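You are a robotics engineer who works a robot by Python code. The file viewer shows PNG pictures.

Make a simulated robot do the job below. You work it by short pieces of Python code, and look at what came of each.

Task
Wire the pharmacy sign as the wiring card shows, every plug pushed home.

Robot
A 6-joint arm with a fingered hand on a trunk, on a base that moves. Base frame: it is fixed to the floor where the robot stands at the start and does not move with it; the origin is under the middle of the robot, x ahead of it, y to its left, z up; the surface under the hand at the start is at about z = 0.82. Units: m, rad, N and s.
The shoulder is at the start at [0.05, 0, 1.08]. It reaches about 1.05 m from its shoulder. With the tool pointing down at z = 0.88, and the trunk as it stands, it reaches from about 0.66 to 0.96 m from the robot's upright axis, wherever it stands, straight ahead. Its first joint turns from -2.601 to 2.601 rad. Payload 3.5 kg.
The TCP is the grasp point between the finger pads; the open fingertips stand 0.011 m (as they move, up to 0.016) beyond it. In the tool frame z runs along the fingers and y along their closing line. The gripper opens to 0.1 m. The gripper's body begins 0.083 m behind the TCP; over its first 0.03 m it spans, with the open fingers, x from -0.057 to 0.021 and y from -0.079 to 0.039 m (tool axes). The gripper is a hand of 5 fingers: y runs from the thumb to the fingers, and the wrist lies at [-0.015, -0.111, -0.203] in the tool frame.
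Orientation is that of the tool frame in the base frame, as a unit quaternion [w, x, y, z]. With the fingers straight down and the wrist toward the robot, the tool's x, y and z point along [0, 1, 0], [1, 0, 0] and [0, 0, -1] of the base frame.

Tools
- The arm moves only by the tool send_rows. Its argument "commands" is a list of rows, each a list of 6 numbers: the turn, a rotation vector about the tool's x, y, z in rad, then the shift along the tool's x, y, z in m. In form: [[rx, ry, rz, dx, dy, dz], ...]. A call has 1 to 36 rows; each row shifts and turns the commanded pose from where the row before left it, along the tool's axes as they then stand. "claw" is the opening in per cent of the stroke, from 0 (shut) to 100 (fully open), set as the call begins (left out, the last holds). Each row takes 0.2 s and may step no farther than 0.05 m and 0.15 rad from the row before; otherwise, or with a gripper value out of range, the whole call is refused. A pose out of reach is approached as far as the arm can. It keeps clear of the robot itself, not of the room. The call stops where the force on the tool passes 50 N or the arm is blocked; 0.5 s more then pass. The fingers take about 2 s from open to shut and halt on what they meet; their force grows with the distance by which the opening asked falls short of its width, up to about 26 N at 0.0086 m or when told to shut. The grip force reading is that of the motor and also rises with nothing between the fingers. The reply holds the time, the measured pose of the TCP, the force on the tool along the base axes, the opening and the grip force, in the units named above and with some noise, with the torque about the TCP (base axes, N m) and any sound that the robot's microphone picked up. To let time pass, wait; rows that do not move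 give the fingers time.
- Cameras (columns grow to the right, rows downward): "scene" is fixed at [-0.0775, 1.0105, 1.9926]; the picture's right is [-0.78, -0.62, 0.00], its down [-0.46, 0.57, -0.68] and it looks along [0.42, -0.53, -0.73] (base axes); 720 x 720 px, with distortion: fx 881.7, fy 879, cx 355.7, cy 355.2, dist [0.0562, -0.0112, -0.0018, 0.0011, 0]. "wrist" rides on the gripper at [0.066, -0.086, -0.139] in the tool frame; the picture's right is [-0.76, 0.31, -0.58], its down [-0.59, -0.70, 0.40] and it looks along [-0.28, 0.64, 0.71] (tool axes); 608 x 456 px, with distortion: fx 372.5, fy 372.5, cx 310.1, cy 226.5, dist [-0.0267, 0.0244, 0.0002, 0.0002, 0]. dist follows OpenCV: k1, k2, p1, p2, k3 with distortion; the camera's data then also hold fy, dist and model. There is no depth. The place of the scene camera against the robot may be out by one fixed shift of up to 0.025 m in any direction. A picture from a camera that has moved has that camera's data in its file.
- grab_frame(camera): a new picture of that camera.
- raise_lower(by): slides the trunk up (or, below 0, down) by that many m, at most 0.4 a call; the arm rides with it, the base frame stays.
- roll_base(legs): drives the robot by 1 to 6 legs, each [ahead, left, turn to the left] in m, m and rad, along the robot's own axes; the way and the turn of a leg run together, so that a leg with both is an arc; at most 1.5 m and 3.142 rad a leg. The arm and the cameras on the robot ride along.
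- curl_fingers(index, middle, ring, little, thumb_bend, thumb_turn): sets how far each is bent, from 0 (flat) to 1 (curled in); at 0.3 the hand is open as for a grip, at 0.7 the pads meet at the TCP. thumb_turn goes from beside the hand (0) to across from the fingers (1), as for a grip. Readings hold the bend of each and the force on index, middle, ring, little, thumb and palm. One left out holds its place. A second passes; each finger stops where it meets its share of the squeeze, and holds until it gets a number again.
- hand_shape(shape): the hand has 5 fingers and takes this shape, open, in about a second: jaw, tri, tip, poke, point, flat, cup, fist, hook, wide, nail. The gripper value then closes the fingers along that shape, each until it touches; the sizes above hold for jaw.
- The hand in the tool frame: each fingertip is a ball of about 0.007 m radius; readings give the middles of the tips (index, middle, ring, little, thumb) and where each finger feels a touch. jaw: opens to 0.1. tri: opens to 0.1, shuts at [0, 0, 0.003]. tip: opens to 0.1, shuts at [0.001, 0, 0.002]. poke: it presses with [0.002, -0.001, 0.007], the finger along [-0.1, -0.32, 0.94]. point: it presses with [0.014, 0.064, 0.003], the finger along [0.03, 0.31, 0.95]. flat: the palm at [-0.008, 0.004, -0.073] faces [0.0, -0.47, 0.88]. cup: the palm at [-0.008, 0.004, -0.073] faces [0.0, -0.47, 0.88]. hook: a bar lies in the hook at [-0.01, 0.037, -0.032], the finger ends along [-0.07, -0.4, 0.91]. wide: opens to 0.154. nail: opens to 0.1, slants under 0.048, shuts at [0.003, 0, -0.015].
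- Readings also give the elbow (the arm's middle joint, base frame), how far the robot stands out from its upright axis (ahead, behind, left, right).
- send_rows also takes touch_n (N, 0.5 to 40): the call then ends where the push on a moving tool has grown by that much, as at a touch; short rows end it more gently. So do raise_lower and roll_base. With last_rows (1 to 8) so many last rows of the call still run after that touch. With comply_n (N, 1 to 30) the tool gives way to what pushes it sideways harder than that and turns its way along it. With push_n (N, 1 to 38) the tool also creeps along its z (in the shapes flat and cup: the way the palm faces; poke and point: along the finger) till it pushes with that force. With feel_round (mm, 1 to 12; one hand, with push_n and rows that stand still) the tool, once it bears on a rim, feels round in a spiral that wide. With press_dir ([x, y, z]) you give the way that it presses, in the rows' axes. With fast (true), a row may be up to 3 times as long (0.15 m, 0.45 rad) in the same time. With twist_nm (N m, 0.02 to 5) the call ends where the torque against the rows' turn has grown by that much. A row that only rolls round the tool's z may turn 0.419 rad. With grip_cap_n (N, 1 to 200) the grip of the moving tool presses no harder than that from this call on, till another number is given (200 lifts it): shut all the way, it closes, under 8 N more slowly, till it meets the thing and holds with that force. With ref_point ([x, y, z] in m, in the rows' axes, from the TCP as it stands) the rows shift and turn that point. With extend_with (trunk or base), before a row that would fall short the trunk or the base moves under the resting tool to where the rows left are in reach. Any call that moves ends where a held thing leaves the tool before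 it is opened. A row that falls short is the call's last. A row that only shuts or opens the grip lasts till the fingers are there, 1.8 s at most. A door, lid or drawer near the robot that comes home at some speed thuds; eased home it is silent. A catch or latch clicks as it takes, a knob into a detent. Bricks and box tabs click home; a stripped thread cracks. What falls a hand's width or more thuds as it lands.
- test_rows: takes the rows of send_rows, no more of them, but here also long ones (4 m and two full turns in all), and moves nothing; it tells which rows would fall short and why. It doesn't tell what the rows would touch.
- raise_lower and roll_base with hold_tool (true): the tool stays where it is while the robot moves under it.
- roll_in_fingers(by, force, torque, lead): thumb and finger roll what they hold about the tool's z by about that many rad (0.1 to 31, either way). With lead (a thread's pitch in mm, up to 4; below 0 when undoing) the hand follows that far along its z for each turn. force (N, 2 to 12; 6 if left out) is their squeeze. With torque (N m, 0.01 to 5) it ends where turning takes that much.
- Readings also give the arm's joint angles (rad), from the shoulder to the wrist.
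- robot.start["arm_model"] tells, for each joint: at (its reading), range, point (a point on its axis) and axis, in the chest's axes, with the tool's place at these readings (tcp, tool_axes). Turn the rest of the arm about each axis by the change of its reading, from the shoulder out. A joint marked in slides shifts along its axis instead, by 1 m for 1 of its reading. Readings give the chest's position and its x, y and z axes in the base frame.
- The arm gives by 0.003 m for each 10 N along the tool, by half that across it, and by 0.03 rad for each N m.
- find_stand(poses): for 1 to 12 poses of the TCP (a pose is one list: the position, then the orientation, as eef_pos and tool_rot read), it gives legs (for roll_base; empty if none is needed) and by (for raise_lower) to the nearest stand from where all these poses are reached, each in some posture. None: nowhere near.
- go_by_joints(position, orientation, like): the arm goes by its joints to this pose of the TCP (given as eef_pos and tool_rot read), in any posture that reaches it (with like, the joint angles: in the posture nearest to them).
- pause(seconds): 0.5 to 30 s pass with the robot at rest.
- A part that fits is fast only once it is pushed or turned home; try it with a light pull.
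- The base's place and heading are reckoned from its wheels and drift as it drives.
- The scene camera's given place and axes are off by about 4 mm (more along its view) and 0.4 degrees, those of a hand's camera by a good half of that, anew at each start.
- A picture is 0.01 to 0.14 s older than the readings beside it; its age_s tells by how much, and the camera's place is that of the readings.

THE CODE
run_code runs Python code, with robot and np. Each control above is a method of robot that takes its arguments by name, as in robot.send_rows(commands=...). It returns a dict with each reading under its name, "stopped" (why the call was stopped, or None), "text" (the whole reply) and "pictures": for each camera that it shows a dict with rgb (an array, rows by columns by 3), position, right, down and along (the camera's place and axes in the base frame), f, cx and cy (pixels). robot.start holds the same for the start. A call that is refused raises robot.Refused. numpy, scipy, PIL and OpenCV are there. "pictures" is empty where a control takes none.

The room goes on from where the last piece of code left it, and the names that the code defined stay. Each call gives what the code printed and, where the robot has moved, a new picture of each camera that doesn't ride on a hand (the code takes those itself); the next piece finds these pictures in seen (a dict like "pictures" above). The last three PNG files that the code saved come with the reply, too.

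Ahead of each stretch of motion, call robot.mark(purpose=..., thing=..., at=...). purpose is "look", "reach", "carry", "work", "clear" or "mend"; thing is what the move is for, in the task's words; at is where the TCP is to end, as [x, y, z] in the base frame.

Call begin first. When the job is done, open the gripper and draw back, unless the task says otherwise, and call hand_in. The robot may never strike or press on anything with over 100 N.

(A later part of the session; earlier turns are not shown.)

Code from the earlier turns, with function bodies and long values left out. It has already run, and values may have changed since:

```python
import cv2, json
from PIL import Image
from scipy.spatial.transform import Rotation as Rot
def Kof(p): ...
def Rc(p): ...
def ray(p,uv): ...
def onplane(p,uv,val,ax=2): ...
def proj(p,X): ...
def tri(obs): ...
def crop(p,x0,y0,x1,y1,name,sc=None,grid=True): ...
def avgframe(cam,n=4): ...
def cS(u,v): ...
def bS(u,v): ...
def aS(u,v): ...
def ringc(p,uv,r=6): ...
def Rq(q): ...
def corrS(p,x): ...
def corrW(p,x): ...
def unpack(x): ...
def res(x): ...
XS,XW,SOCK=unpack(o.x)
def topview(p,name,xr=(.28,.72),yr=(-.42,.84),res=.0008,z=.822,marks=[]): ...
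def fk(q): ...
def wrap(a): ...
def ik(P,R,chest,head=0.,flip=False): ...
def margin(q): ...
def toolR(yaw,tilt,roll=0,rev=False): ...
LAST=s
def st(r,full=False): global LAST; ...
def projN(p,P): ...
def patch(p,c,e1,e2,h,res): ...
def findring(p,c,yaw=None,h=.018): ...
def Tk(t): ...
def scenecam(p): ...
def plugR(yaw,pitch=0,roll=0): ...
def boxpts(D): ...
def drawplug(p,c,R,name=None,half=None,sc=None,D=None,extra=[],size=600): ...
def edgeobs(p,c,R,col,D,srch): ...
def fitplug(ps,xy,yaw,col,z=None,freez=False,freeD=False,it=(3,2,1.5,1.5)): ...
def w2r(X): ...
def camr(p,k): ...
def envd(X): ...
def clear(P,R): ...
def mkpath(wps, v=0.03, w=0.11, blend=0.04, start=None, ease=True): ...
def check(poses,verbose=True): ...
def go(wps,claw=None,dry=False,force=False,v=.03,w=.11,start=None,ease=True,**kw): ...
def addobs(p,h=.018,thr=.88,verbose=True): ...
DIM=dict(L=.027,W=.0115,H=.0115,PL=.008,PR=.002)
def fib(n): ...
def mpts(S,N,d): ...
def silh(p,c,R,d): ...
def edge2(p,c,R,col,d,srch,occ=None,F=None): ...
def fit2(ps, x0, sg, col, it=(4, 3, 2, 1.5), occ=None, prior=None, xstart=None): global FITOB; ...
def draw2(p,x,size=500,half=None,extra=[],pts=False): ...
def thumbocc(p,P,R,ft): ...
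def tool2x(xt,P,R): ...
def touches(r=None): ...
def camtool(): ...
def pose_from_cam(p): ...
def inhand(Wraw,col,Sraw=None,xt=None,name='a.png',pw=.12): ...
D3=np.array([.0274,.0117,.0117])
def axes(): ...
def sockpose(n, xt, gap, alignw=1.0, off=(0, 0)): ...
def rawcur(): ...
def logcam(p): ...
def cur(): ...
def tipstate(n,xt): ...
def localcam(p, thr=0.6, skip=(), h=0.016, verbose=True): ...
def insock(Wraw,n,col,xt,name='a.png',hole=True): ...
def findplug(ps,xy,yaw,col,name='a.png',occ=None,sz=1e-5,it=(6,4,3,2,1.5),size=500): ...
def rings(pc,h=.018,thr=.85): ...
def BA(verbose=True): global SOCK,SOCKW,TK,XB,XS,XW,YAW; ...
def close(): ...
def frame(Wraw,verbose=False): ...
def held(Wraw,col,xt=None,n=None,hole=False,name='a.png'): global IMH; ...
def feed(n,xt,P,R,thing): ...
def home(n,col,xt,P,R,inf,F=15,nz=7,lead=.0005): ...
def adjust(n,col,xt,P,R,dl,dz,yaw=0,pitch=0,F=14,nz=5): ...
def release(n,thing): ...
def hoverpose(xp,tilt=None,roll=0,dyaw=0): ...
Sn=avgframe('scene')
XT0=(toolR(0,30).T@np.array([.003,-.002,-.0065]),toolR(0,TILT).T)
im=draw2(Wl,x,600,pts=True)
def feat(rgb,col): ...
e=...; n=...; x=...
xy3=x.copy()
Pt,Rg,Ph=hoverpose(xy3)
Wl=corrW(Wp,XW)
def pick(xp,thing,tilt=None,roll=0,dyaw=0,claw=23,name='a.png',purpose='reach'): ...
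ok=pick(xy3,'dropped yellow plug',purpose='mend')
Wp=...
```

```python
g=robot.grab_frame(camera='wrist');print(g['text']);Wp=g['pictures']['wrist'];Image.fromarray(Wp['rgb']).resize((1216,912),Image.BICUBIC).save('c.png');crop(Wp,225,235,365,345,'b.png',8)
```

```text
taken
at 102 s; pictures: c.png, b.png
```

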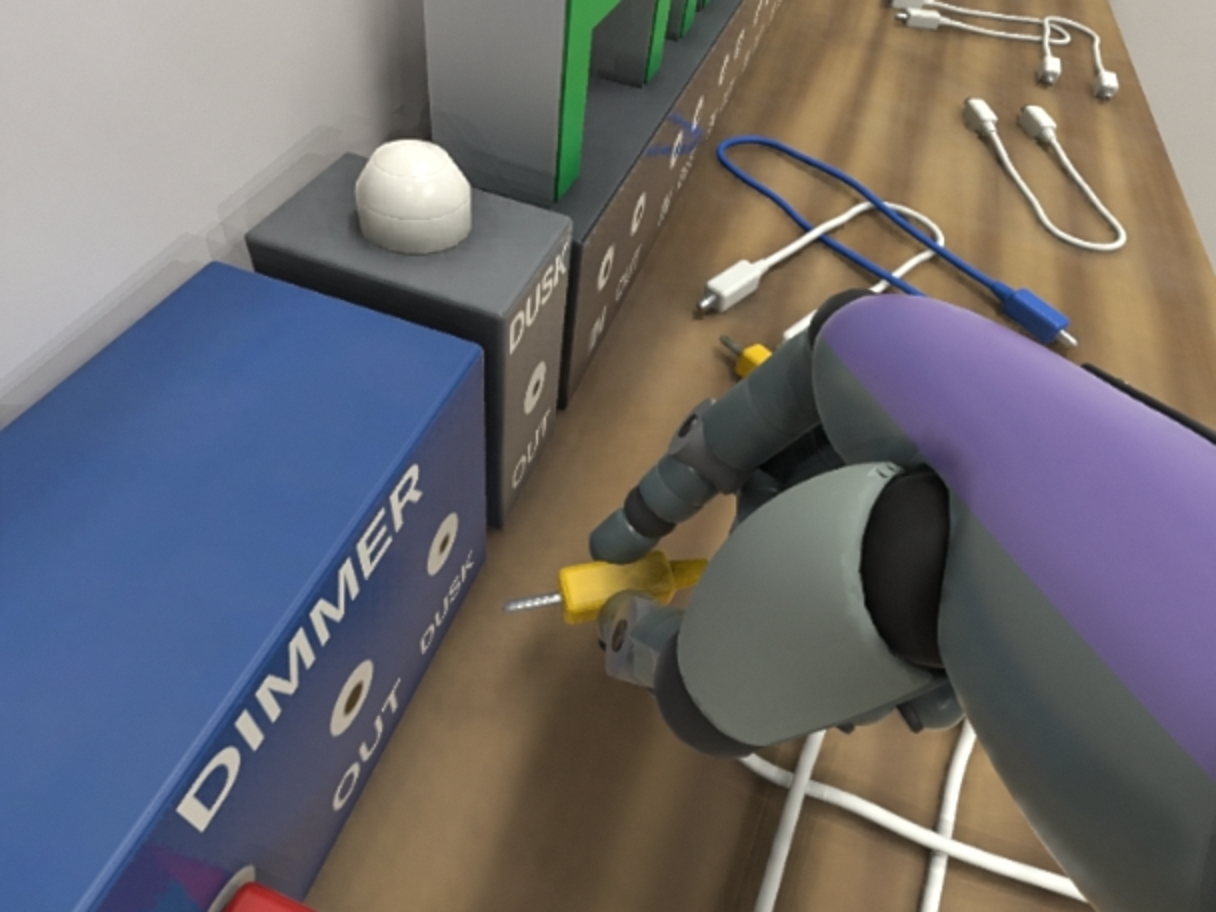

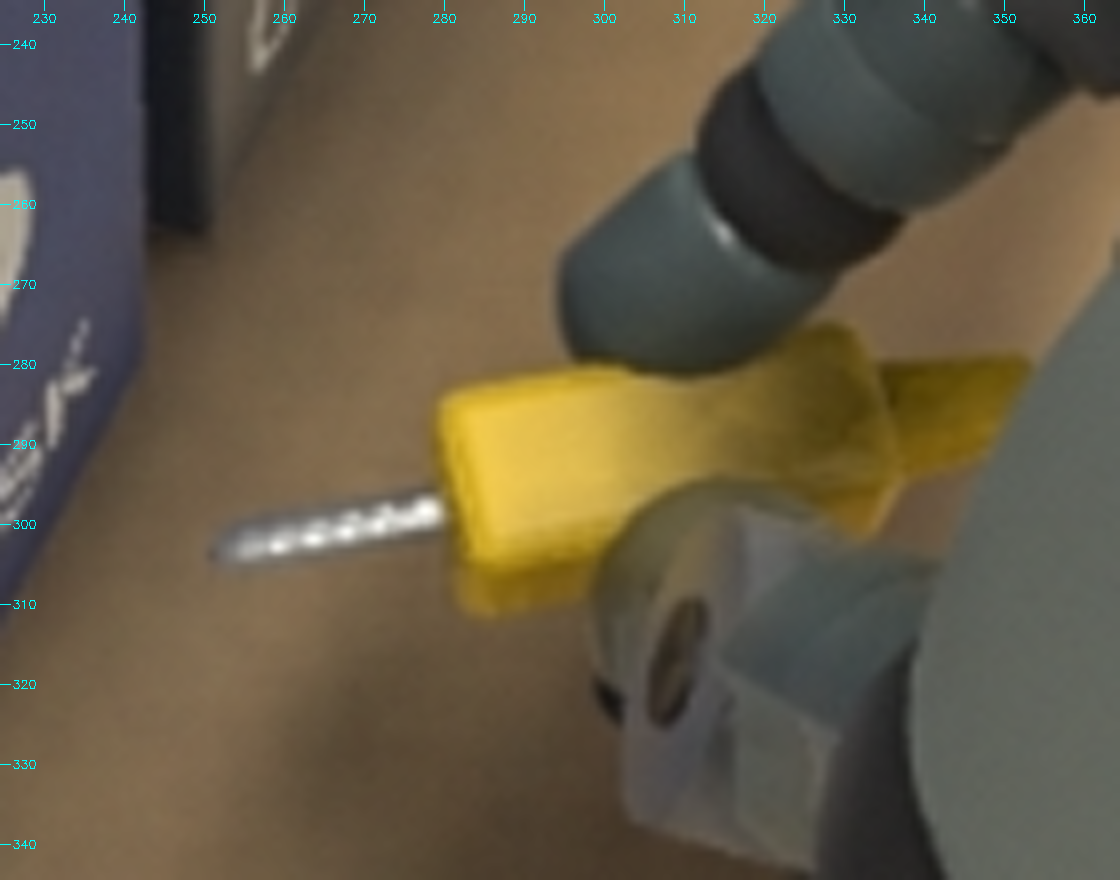

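```python
robot.mark(purpose='mend',thing='yellow plug skewed in the pinch',at=list(LAST['eef_pos']))
st(robot.send_rows(commands=[[0]*6]*3,grip_cap_n=9));print(LAST['finger forces'],LAST['fingertips'][0],LAST['fingertips'][4])
Wp=avgframe('wrist',2);crop(Wp,225,235,365,345,'b.png',8)
```

```text
t 103.0 pos [0.5822, 0.5382, 0.8692] F [0.4, -0.2, 0.5] T [0.0, -0.04, 0.02] gap 0.0164 gf 9.5 stopped None
    mean force: [0.21, 0.09, 0.13] | touch: [[0.0012, 0.0163, 0.0031], -, -, -, [-0.0014, 0.0022, 0.0018]] | joints allow a turn about the tool's z of: [0.873, -1.745]
[6.2, 0.0, 0.1, 0.0, 6.3, 0.0] [0.0033, 0.0191, 0.0046] [-0.003, -0.002, 0.0015]
at 103 s; pictures: scene, b.png
```

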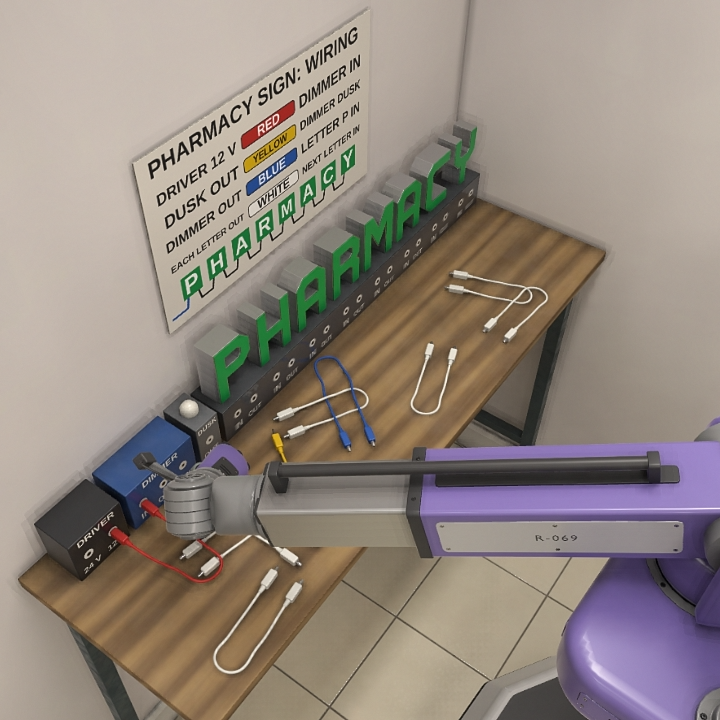

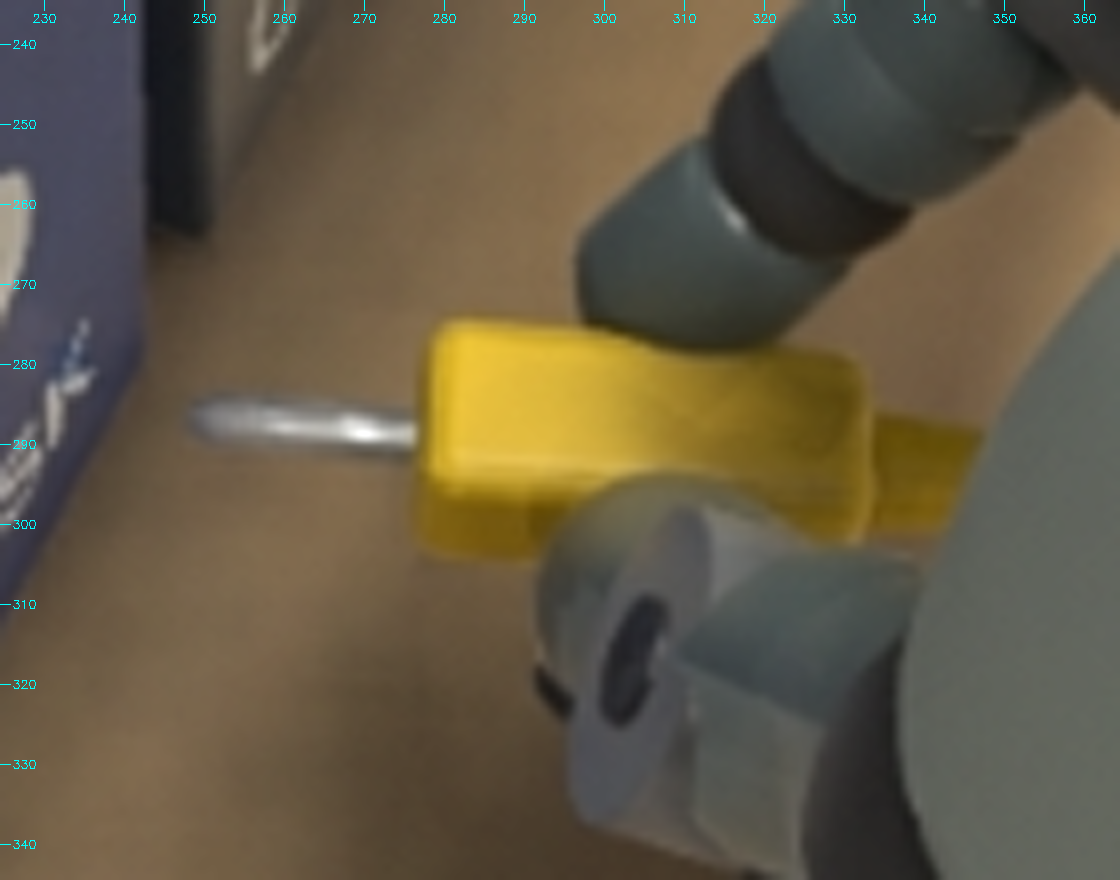

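```python
P,R=cur();print(LAST['bend'])
robot.mark(purpose='mend',thing='yellow plug, set down to grip anew',at=[.581,.54,.833])
go([(np.array([.581,.54,.840]),R,.005),(np.array([.581,.54,.829]),R,.003)],ease=False,touch_n=1.5)
P,R=cur()
st(robot.send_rows(commands=[[0]*6],claw=24))
Wp=avgframe('wrist',2);Wl=corrW(Wp,XW);P,R=cur()
xy4=findplug([Wl],P[:2]+[.003,-.008],16,'yellow',None)
x,e,n=fit2([Wl],xy4,[.01,.01,.001,.3,.1,.3,1e-6,1e-6,1e-6],'yellow');print(x[:3],np.degrees(x[3:6]),e,n)
Image.fromarray(np.hstack([draw2(Wl,xy4,600,pts=True,half=70),draw2(Wl,x,600,pts=True,half=70)])).save('a.png');Image.fromarray(Wp['rgb']).resize((1216,912),Image.BICUBIC).save('c.png')
```

```text
[0.61, 0.95, 1.0, 1.0, 0.7, 1.0]
rows 10 margin 0.51 at 9 [-0.54  1.28  0.    0.18 -0.84 -1.31  2.49] clear 0.005 (part 7 at 9) jump 0.01
t 106.2 pos [0.5818, 0.5411, 0.834] F [0.6, 0.2, 1.0] T [-0.01, 0.01, 0.03] gap 0.0187 gf 8.5 stopped stopped in row 10: the force on the tool changed by as much as was asked; the commanded pose now lies on the row's line, as far along as the tool got
    touch: [[-0.0004, 0.0146, 0.0038], -, -, -, [-0.003, 0.0046, 0.0005]] | joints allow a turn about the tool's z of: [0.873, -4.189] | stopped in row 10: the force on the tool changed by as much as was asked; the commanded pose now lies on the row's line, as far along as the tool got
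  err [1.6586 1.2971 3.2391] [ 0.07 -0.09  0.08]
t 107.0 pos [0.5818, 0.5411, 0.8342] F [-0.7, -0.6, 0.0] T [-0.03, -0.04, 0.01] gap 0.0216 gf 0.2 stopped None
    mean force: [0.0, 0.0, 0.52] | joints allow a turn about the tool's z of: [0.873, -4.189]
plug [0.5846 0.5328 0.8258] yaw 17.6 0.43 95
[0.5847 0.5329 0.8259] [22.5098  9.0629 20.9346] 0.31 95
at 107 s; pictures: scene, a.png, c.png
```

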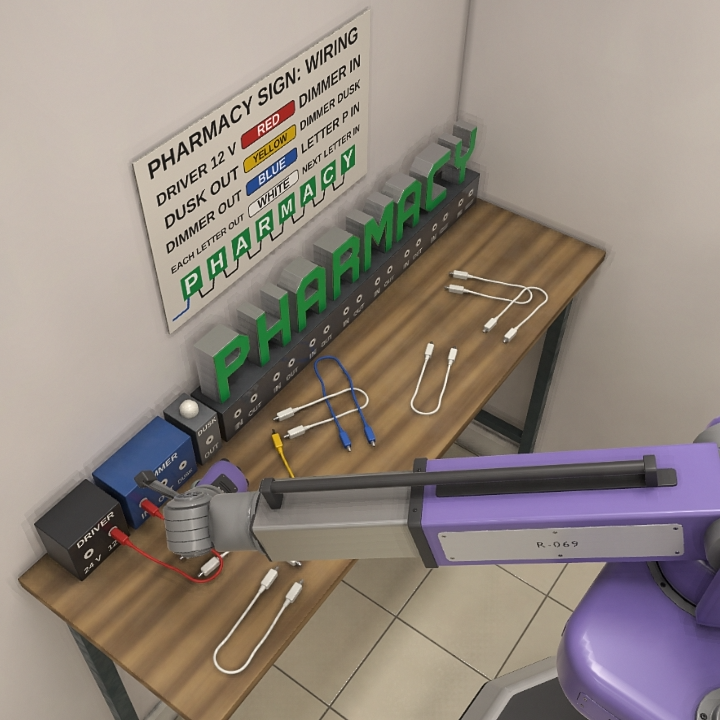

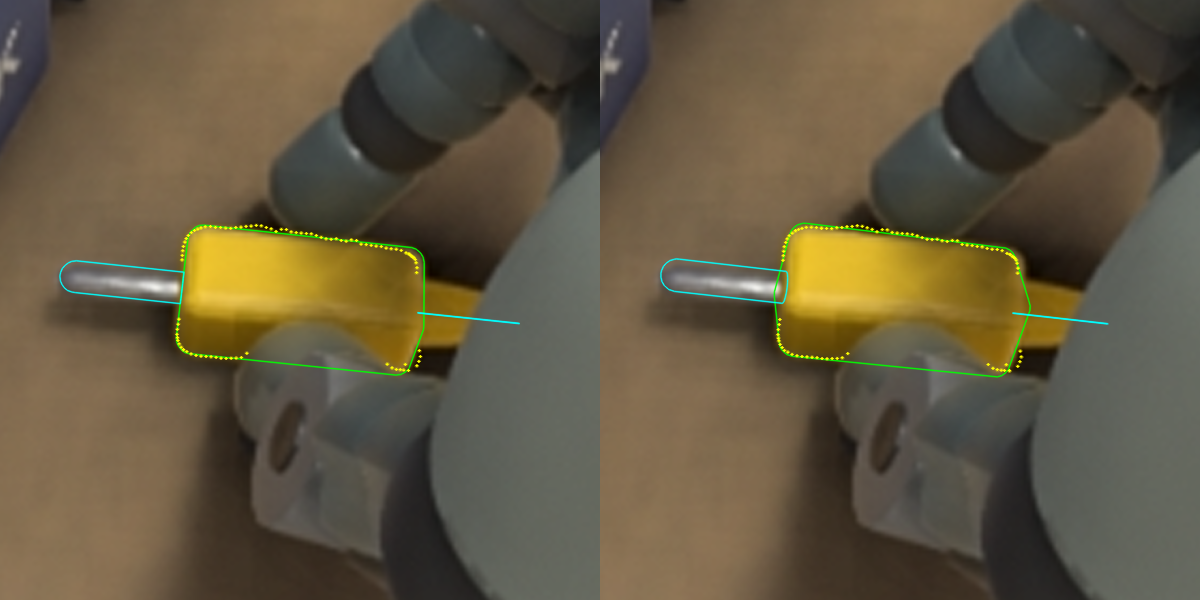

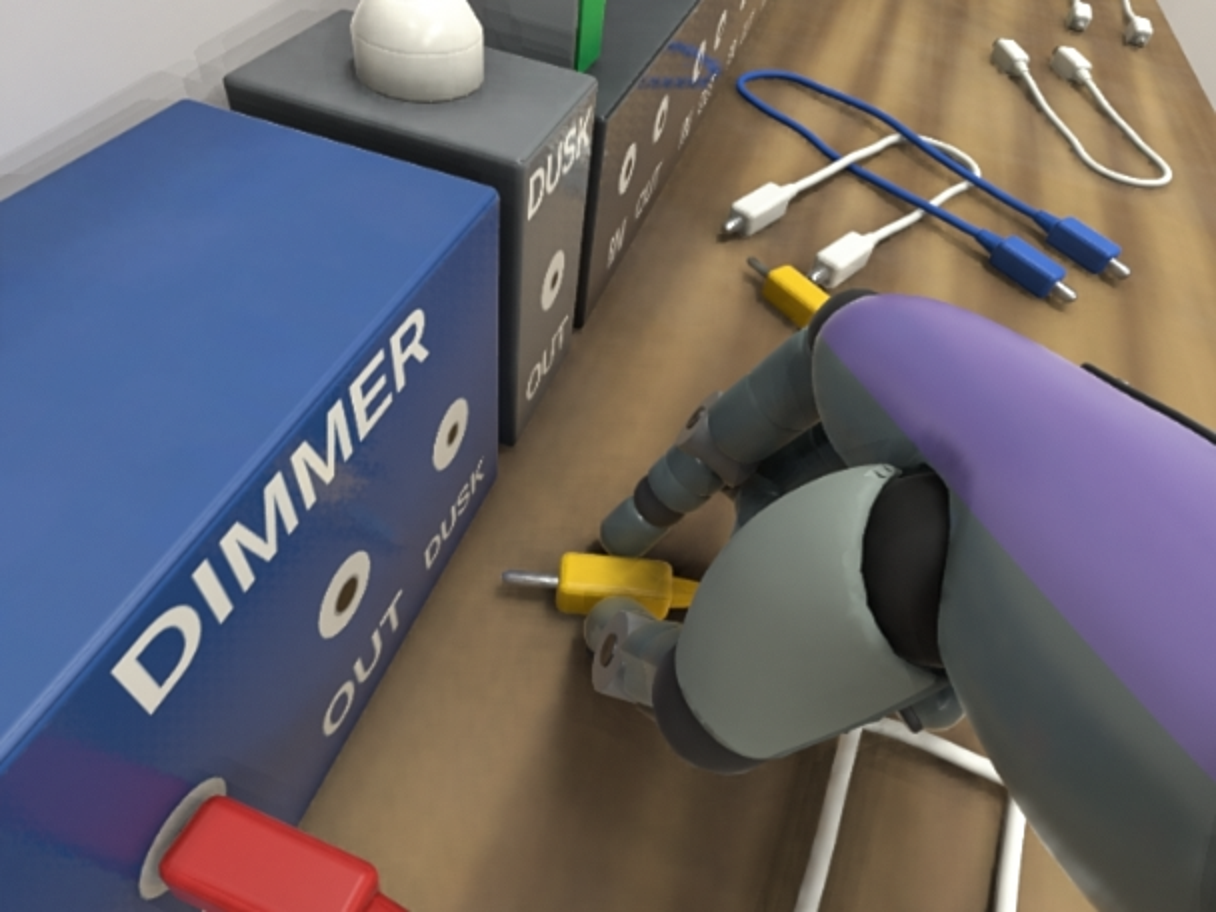

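```python
print(LAST['text'])
```

```text
clock: 107.0
eef_pos: [0.5818, 0.5411, 0.8342]
tool_rot: [-0.003, 0.966, 0.02, 0.256]
ft_force: [-0.7, -0.6, 0.0]
mean force: [0.0, 0.0, 0.52]
torque: [-0.03, -0.04, 0.01]
finger_gap: 0.0216
grasp_force: 0.2
shape: tip
bend: [0.59, 0.95, 1.0, 1.0, 0.72, 1.0]
finger forces: [0.1, 0.0, 0.0, 0.0, 0.2, 0.1]
fingertips: [[0.0028, 0.0219, 0.0031], [-0.0092, -0.0094, -0.0408], [-0.0232, -0.0192, -0.0549], [-0.0314, -0.0158, -0.0625], [-0.004, -0.0039, 0.0019]]
joint angles: [-0.541, 1.285, 0.0, 0.176, -0.838, -1.316, 2.485]
elbow: [0.38, 0.5994, 1.03]
joints allow a turn about the tool's z of: [0.873, -4.189]
trunk travel left (down, up): [-0.683, 0.027]
robot x, y, heading: [-0.1253, 0.327, 0.004]
stands out: [0.722, 0.325, 0.389, 0.31]
chest position: [-0.1255, 0.3262, 1.1876]
chest axes: [[1.0, -0.0006, -0.0007], [0.0006, 1.0, -0.0014], [0.0007, 0.0014, 1.0]]
at 107 s; pictures: none, as the robot has not moved
```

```python
P,R=cur()
go([(P+[-.002,0,.016],R)],v=.008,claw=38);print(LAST['bend'],LAST['fingertips'][0],LAST['fingertips'][4])
Wp=avgframe('wrist',2);Wl=corrW(Wp,XW);Image.fromarray(Wp['rgb']).resize((1216,912),Image.BICUBIC).save('c.png')
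```

```text
rows 5 margin 0.52 at 0 [-0.54  1.28  0.    0.18 -0.84 -1.32  2.48] clear 0.010 (part 7 at 0) jump 0.01
t 108.8 pos [0.5807, 0.5412, 0.8503] F [0.3, 0.8, -0.4] T [0.0, 0.02, -0.02] gap 0.0383 gf 0.0 stopped None
    joints allow a turn about the tool's z of: [0.873, -1.745]
  err [ 0.4725 -0.7646  0.6085] [ 0.    0.07 -0.02]
[0.54, 0.91, 0.93, 0.96, 0.54, 1.0] [-0.0002, 0.0263, 0.004] [0.0005, -0.0271, 0.0032]
at 109 s; pictures: scene, c.png
```

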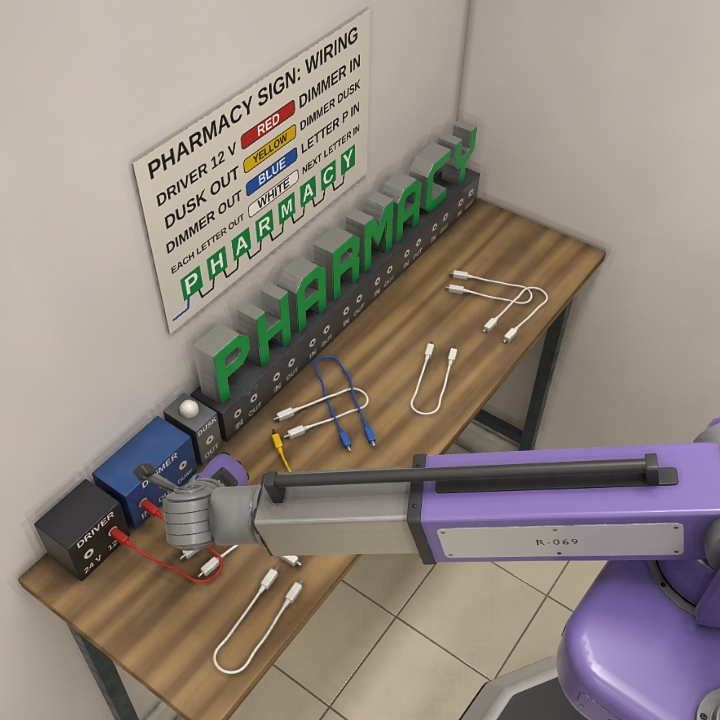

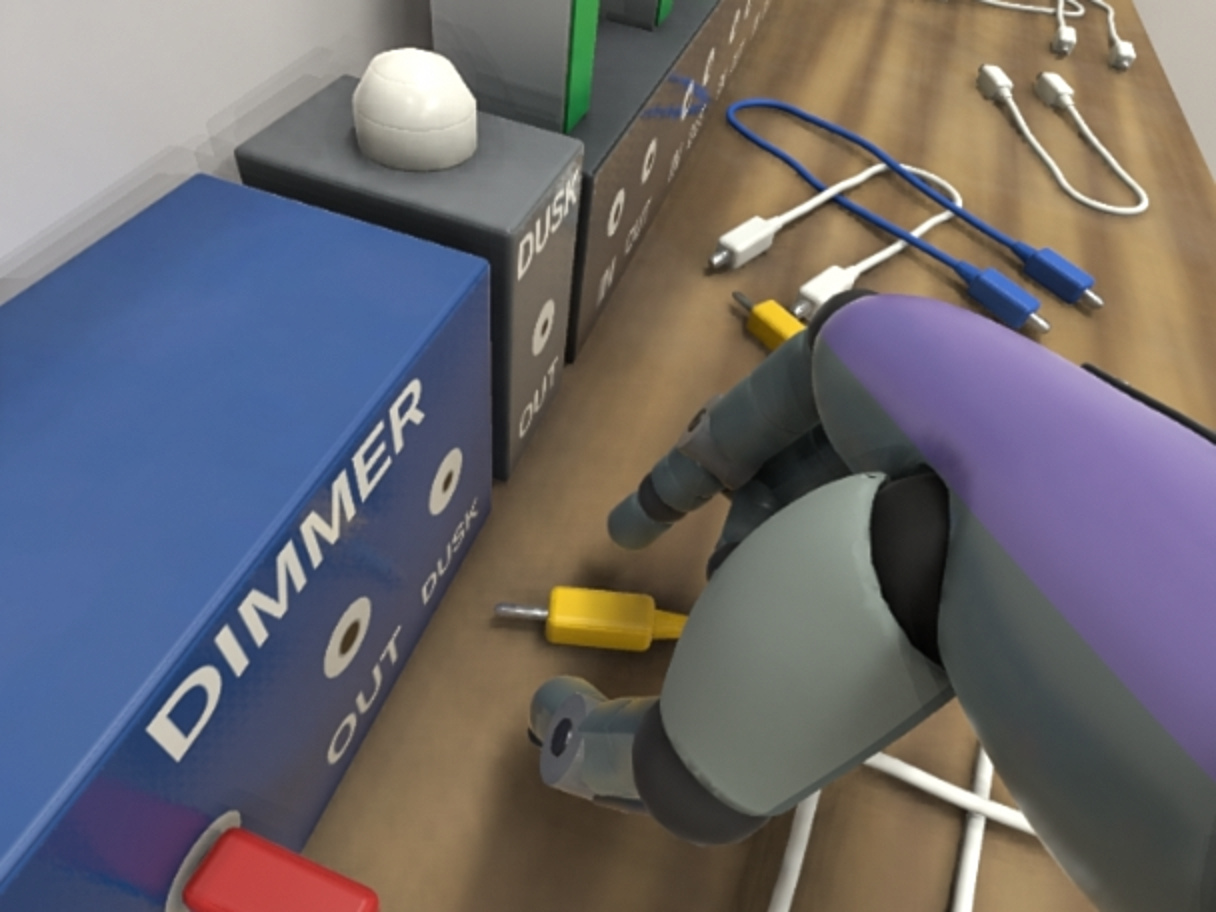

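```python
def close(cap=14):
    P,R=cur();st(robot.send_rows(commands=[[0]*6],claw=0,push_n=2.5,grip_cap_n=cap,press_dir=(R.T@[0,0,-1]).tolist()));print(LAST['finger forces'],LAST['fingertips'][0],LAST['fingertips'][4])
    return min(LAST['finger forces'][0],LAST['finger forces'][4])>4
def pick(xp,thing,tilt=None,roll=0,dyaw=0,claw=24,name='a.png',purpose='reach',up=.016):
    Pt,Rg,_=hoverpose(xp,tilt,roll,dyaw);robot.mark(purpose=purpose,thing=thing,at=Pt.tolist())
    go([(Pt+[0,0,up],Rg,.005),(Pt+[0,0,-.006],Rg,.003)],w=.07,claw=claw,ease=False,touch_n=2.0,force=True)
    Wp=avgframe('wrist',2);P,R=cur();Wl=corrW(Wp,XW)
    im=draw2(Wl,xp,500,half=60);z=(P[2]+LAST['eef_pos'][2])/2;print(LAST['finger forces'],'TCP z %.4f'%z)
    ok=z<.8342 and close()
    Wp=avgframe('wrist',2);Image.fromarray(np.hstack([im,draw2(corrW(Wp,XW),xp,500,half=60)])).save(name)
    return ok
PINCH=np.array([.0005,-.0005,.003])
xy4=findplug([Wl],xy4[:2],18,'yellow','c.png')
ok=pick(xy4,'yellow plug, gripped anew',purpose='mend',up=.015)
if ok:
    P,R=cur();Pp,Rp=sockpose('DimDUSK',XT0,.012,0);robot.mark(purpose='carry',thing='yellow plug to DIMMER DUSK',at=Pp.tolist())
    go([(P+[0,0,.02],R,.01),(Pp,Rp,.012)],w=.08)
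    print(LAST['finger forces'],LAST['fingertips'][0],LAST['fingertips'][4])
    Wp=avgframe('wrist');xt,P,R,inf=held(Wp,'yellow',XT0,'DimDUSK',False,'b.png')
```

```text
plug [0.5847 0.5332 0.8258] yaw 16.8 0.36 118
rows 11 margin 0.58 at 0 [-0.53  1.3   0.    0.16 -0.84 -1.27  2.42] clear 0.003 (part 7 at 10) jump 0.06
t 111.5 pos [0.58, 0.533, 0.8325] F [-0.2, 0.5, 0.8] T [0.02, -0.01, -0.01] gap 0.0221 gf 0.1 stopped stopped in row 11: the force on the tool changed by as much as was asked; the commanded pose now lies on the row's line, as far along as the tool got
    touch: [-, -, -, -, [-0.0053, -0.021, 0.0119]] | joints allow a turn about the tool's z of: [1.222, -1.396] | stopped in row 11: the force on the tool changed by as much as was asked; the commanded pose now lies on the row's line, as far along as the tool got
  err [-1.4387  1.5654  7.5189] [-0.07 -0.21  0.14]
[0.0, 0.0, 0.0, 0.1, 0.3, 0.0] TCP z 0.8333
t 114.4 pos [0.5799, 0.5322, 0.8312] F [1.4, 0.4, 1.5] T [-0.01, 0.0, 0.02] gap 0.013 gf 13.9 stopped None
    touch: [[0.0007, 0.0121, 0.0023], -, -, -, [0.0007, -0.0004, 0.0029]] | joints allow a turn about the tool's z of: [1.222, -1.396]
[11.1, 0.0, 0.0, 0.0, 11.8, 0.1] [0.0013, 0.0166, 0.0025] [0.0017, -0.0048, 0.0014]
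rows 8 margin 0.56 at 7 [-0.53  1.34  0.    0.16 -0.83 -1.34  2.44] clear 0.009 (part 7 at 0) jump 0.07
t 116.6 pos [0.5833, 0.5364, 0.8712] F [0.0, 0.2, -0.3] T [0.0, 0.01, -0.03] gap 0.0133 gf 13.5 stopped None
    touch: [[0.0014, 0.013, 0.002], -, -, -, [0.001, 0.0018, 0.0016]] | joints allow a turn about the tool's z of: [0.873, -1.745]
  err [-0.9816 -0.1663 -1.1465] [-0.1   0.11  0.11]
[10.6, 0.0, 0.0, 0.0, 10.6, 0.0] [0.0013, 0.0166, 0.0025] [0.0015, -0.0041, 0.0015]
in hand [ 3.8 -7.3 -6.5] ypr [-2.4 -1.4 -0.5] mid [ 1.9 -7.4 -1. ] fit 0.21 65
  vs socket: centre [-39.9  -5.4  -1.2] tip [-12.2  -6.5  -1.9] front gap 26.2 yaw,pitch [-2.3 -1.5]
at 117 s; pictures: scene, c.png, a.png, b.png
```

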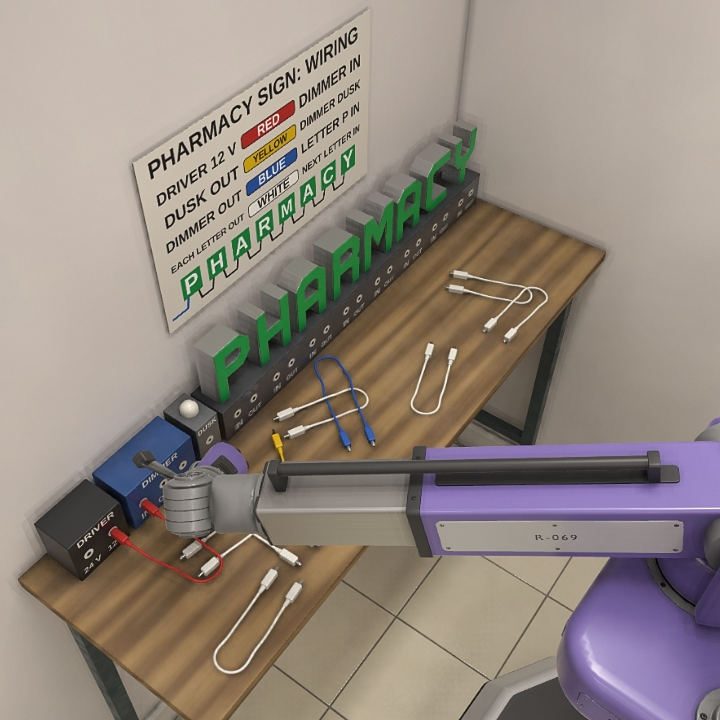

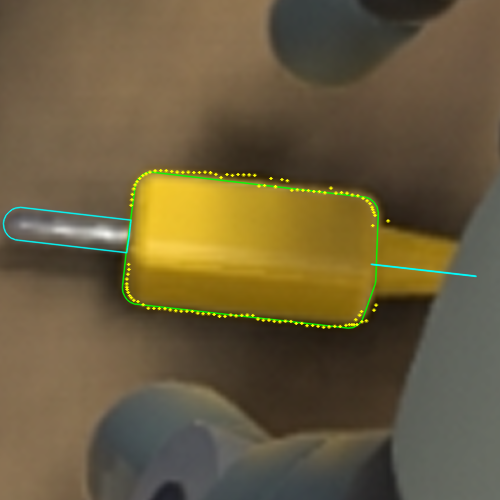

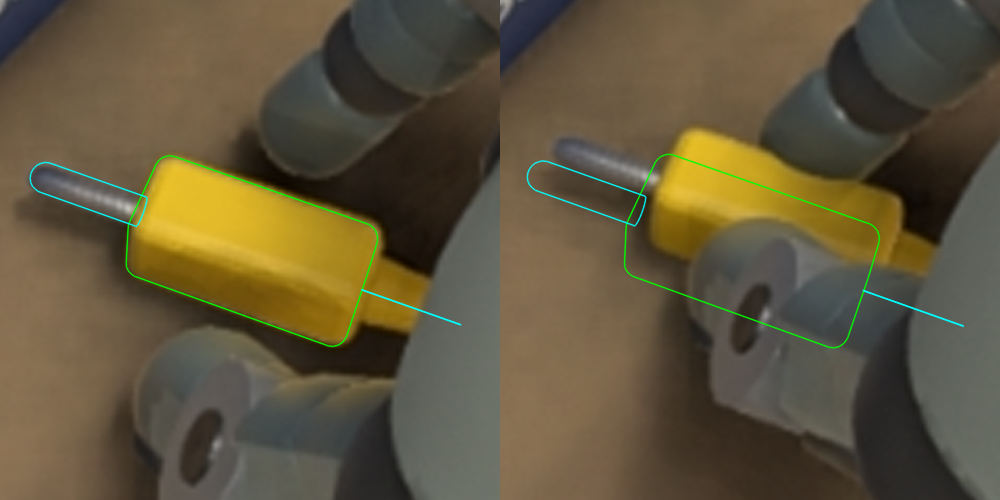

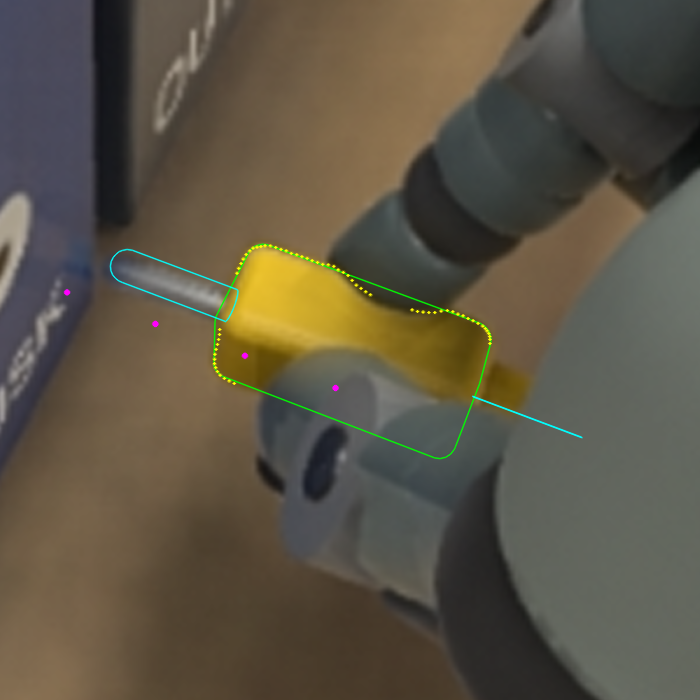

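```python
def feed(n,xt,P,R,thing,off=(0,0)):
    Pa,Ra=sockpose(n,xt,.005,.8,off);Pb,_=sockpose(n,xt,-DIM['PL']+.002,.8,off)
    robot.mark(purpose='work',thing=thing,at=sockpose(n,xt,-DIM['PL'],.8)[0].tolist())
    go([(Pa,Ra,.003),(Pb,Ra,.002)],w=.04,ease=False,touch_n=3,start=(P,R));print(LAST['finger forces'],LAST['fingertips'][0],LAST['fingertips'][4])
def look(n,col,xt,hole=True):
    global Wp
    Wp=avgframe('wrist',3);logcam(Wp);o=held(Wp,col,xt,n,hole,None)
    c=cv2.resize(np.ascontiguousarray(Wp['rgb'][240:340,235:345]),None,fx=7,fy=7,interpolation=cv2.INTER_CUBIC)
    Image.fromarray(np.hstack([IMH,c])).save('a.png');return o
feed('DimDUSK',xt,P,R,'yellow plug into DIMMER DUSK')
xt,P,R,inf=look('DimDUSK','yellow',xt,False)
```

```text
rows 12 margin 0.56 at 0 [-0.53  1.34  0.    0.16 -0.84 -1.33  2.44] clear 0.033 (part 8 at 11) jump 0.01
t 118.6 pos [0.5941, 0.5437, 0.8722] F [-1.1, 0.1, 0.3] T [-0.01, 0.03, 0.0] gap 0.0147 gf 13.9 stopped stopped in row 7: the force on the tool changed by as much as was asked; the commanded pose now lies on the row's line, as far along as the tool got
    touch: [[0.0014, 0.0132, 0.0026], -, -, -, [0.0011, 0.0013, 0.002]] | joints allow a turn about the tool's z of: [0.873, -1.745] | stopped in row 7: the force on the tool changed by as much as was asked; the commanded pose now lies on the row's line, as far along as the tool got
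  err [-12.0256  -0.0314  -0.0373] [ 0.14 -0.06  0.05]
[11.7, 0.0, 0.1, 0.0, 11.6, 0.1] [-0.0001, 0.016, 0.0024] [0.0025, -0.0039, 0.0016]
in hand [ 4.  -7.3 -6.5] ypr [-2.8  0.1 -1.5] mid [ 2.2 -7.2 -1.4] fit 0.22 57
  vs socket: centre [-27.4   1.1   0.9] tip [0.3 0.7 1.5] front gap 13.7 yaw,pitch [-0.9  1.3]
at 119 s; pictures: scene, a.png
```

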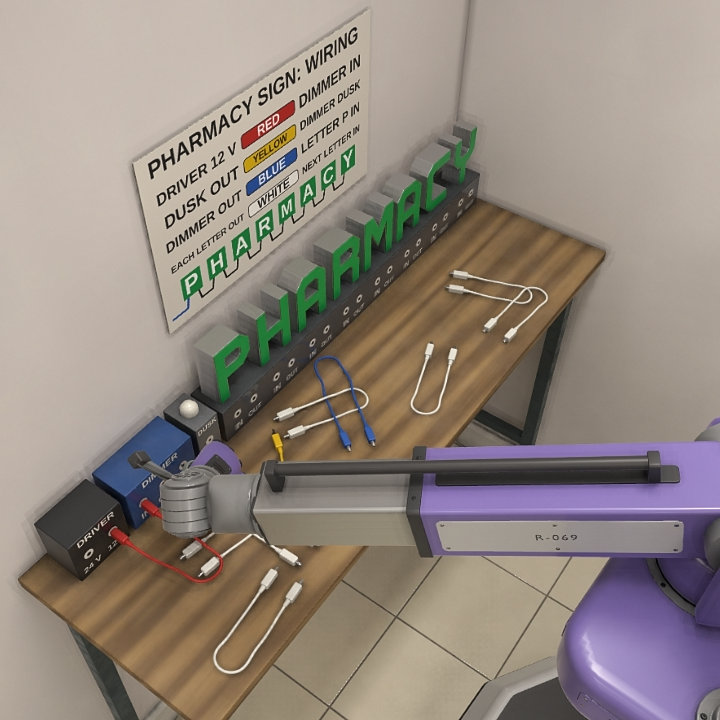

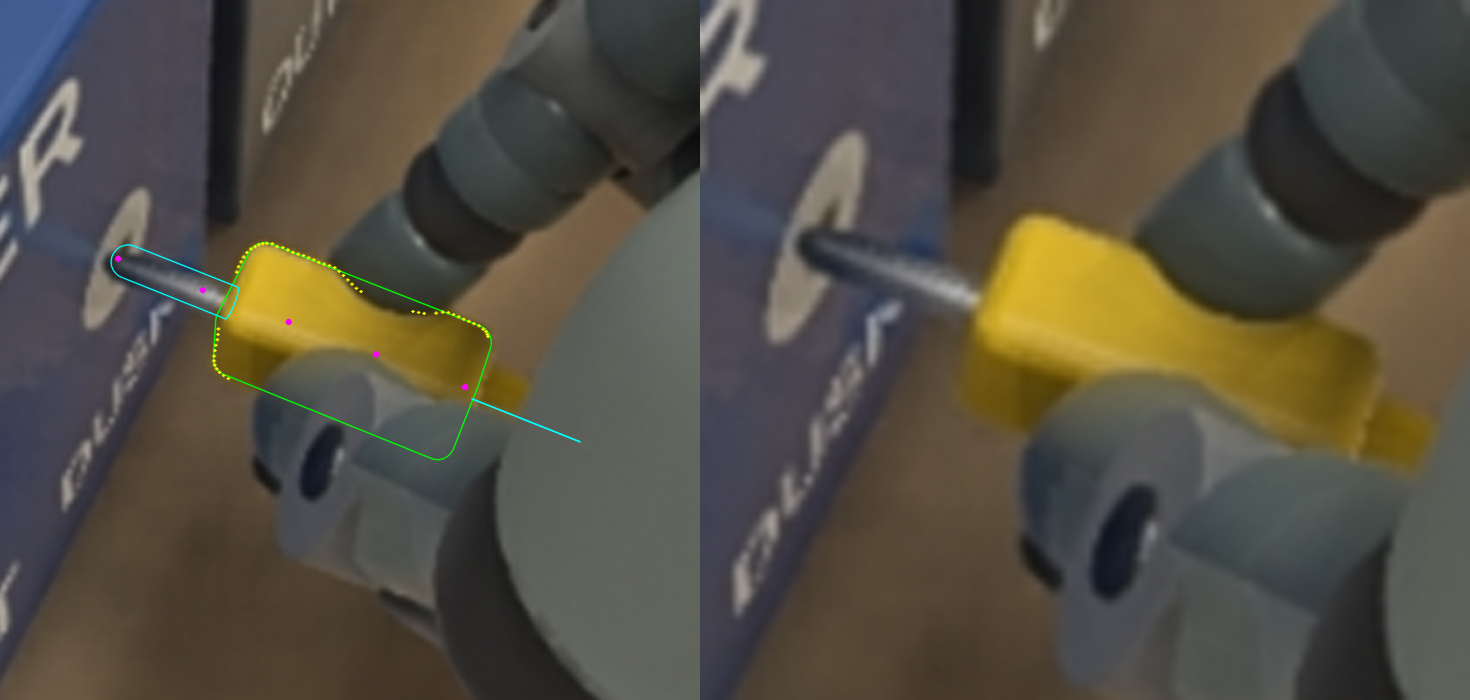

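```python
def adjust(n,col,xt,P,R,dl,dz,yaw=0,pitch=0,F=14,nz=5,hole=True,**kw):
    d,l,Z=axes();A=(Rot.from_rotvec(Z*np.radians(yaw))*Rot.from_rotvec(-l*np.radians(pitch))).as_matrix()
    Pn=P+l*dl+Z*dz;Rn=A@R
    rows,poses=mkpath([(Pn,Rn)],v=.001,w=.03,start=(P,R),ease=False);assert check(poses,False)
    rows=np.r_[rows,np.zeros((nz,6))]
    r=st(robot.send_rows(commands=rows.tolist(),push_n=F,press_dir=(Rn.T@d).tolist(),**kw));print(LAST['finger forces'],LAST['fingertips'][0],LAST['fingertips'][4])
    return ('snap' in r['text'],)+look(n,col,xt,hole)
snap,xt,P,R,inf=adjust('DimDUSK','yellow',xt,P,R,-.001,-.0021,F=3,nz=4,hole=False)
```

```text
t 120.4 pos [0.5944, 0.5415, 0.8688] F [-4.2, -0.1, 1.1] T [-0.02, -0.01, -0.02] gap 0.0148 gf 13.9 stopped None
    mean force: [-2.57, 0.39, 0.38] | touch: [[0.0008, 0.0125, 0.0032], -, -, -, [0.0007, 0.0007, 0.0021]] | joints allow a turn about the tool's z of: [0.873, -1.745]
[11.8, 0.0, 0.0, 0.0, 12.2, 0.1] [-0.0001, 0.016, 0.0024] [0.0012, -0.0038, 0.0023]
in hand [ 3.6 -7.1 -6.4] ypr [-2.4 -0.4 -0.4] mid [ 2.  -6.6 -1.9] fit 0.2 60
  vs socket: centre [-27.2  -0.3  -1. ] tip [ 0.5 -0.6 -0.6] front gap 13.5 yaw,pitch [-0.5  0.8]
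at 120 s; pictures: scene, a.png
```

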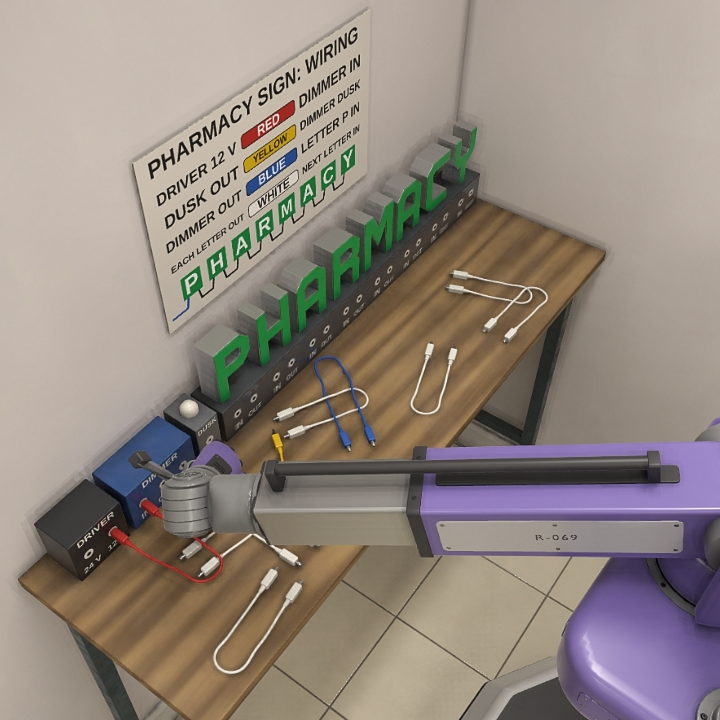

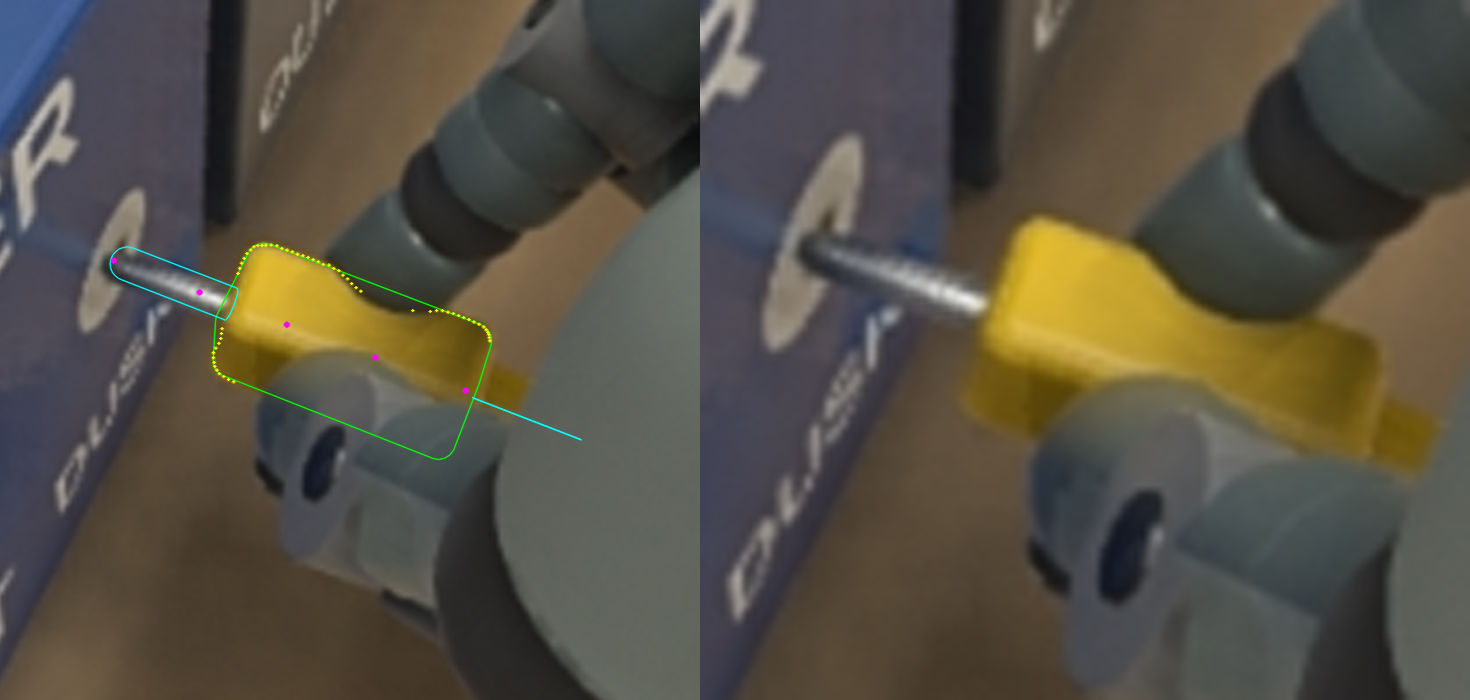

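```python
Wq=avgframe('wrist',12);Wl,dd=localcam(Wq);d,l,Z=axes()
def zoomhole(Wl,n,name,half=17,size=900,rr=(.0026,.0083)):
    m=projN(Wl,SOCK[n])+[5,2];sc=size/(2*half);M=np.array([[sc,0,-(m[0]-half)*sc],[0,sc,-(m[1]-half)*sc]])
    im=cv2.warpAffine(Wl['rgb'],M,(size,size),flags=cv2.INTER_LANCZOS4);im=np.clip(im*1.5,0,255).astype('u1');raw=im.copy()
    f=lambda u:tuple(int(round(v*16)) for v in(M@np.r_[u,1]));th=np.linspace(0,6.29,40)
    for r in rr:
        u=projN(Wl,SOCK[n]+r*(np.cos(th)[:,None]*l+np.sin(th)[:,None]*Z))
        for a,b in zip(u[:-1],u[1:]):cv2.line(im,f(a),f(b),(0,255,0),1,cv2.LINE_AA,4)
    for v,c in((Z,(255,0,0)),(l,(0,255,255)),(-d*4,(255,0,255))):cv2.line(im,f(projN(Wl,SOCK[n])),f(projN(Wl,SOCK[n]+v*.003)),c,1,cv2.LINE_AA,4)
    Image.fromarray(np.hstack([raw,im])).save(name)
zoomhole(Wl,'DimDUSK','a.png',size=750)
```

```text
rings ['DimOUT', 'DimDUSK', 'DuskOUT', 'Pin', 'Pout', 'Hin', 'Hout', 'A1in'] d [ 0.4344 -1.7181 -0.212   1.0351  0.4685  0.0979] res 1.2
at 120 s; pictures: a.png
```

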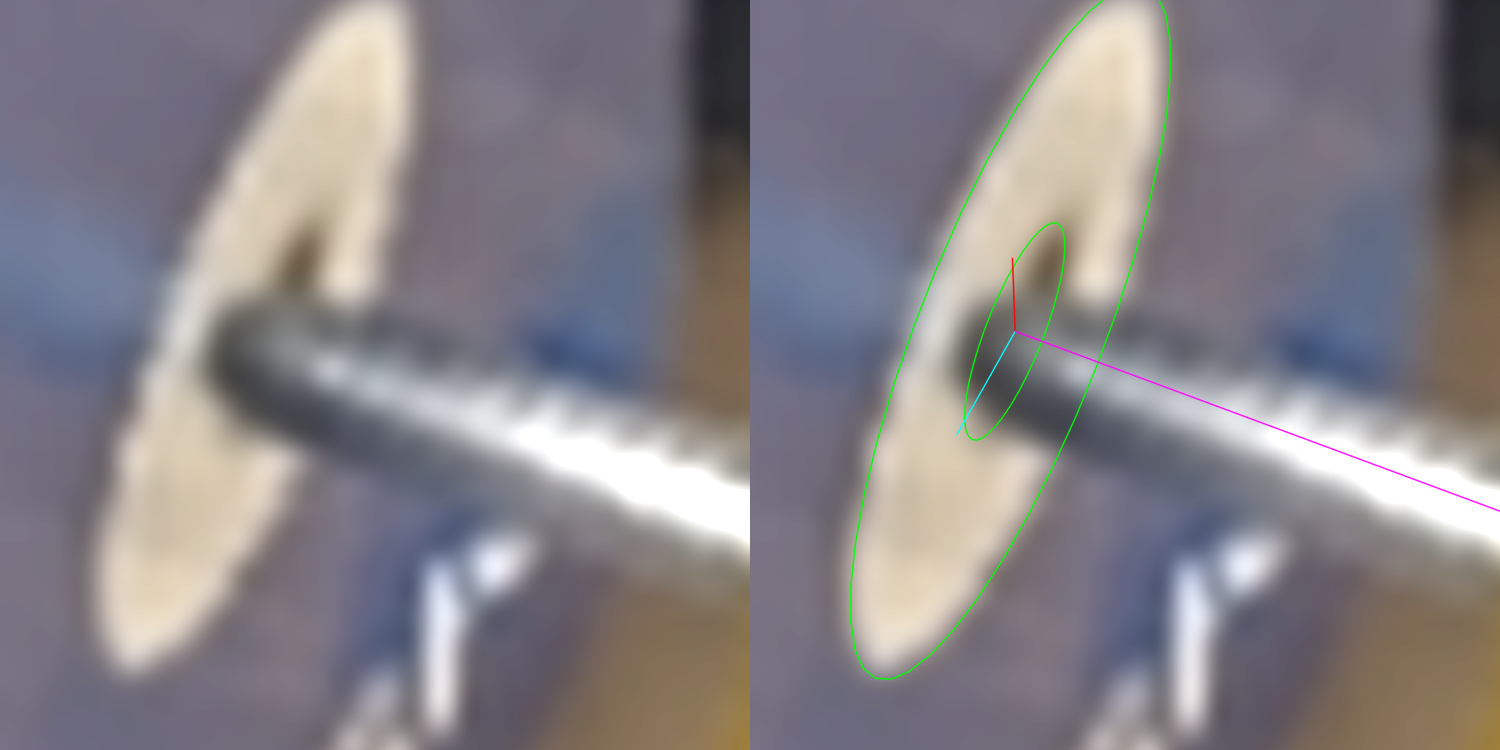

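```python
snap,xt,P,R,inf=adjust('DimDUSK','yellow',xt,P,R,-.0021,-.0024,F=2.2,nz=4,hole=False)
Wq=avgframe('wrist',8);Wl,dd=localcam(Wq);zoomhole(Wl,'DimDUSK','b.png',size=600)
```

```text
t 122.2 pos [0.598, 0.5403, 0.8674] F [-0.5, -0.1, 1.2] T [-0.01, 0.0, 0.04] gap 0.0138 gf 14.6 stopped None
    mean force: [-0.97, 0.8, -0.05] | touch: [[0.0013, 0.012, 0.0026], -, -, -, [0.0021, 0.0003, 0.002]] | joints allow a turn about the tool's z of: [0.873, -1.745]
[10.1, 0.0, 0.1, 0.0, 10.4, 0.0] [0.001, 0.0137, 0.0022] [0.0016, -0.0054, 0.0019]
in hand [ 4.2 -6.4 -6.4] ypr [-5.4 -0.1 -1.3] mid [ 2.6 -6.2 -1.1] fit 0.24 66
  vs socket: centre [-24.8  -1.2  -3.5] tip [ 2.9 -2.8 -3. ] front gap 11.1 yaw,pitch [-3.5  1. ]
rings ['DimOUT', 'DimDUSK', 'DuskOUT', 'Pin', 'Pout', 'Hin', 'Hout', 'A1in'] d [ 0.0284  0.0846 -0.2328  0.7214 -0.5422 -1.1455] res 0.8
at 122 s; pictures: scene, a.png, b.png
```

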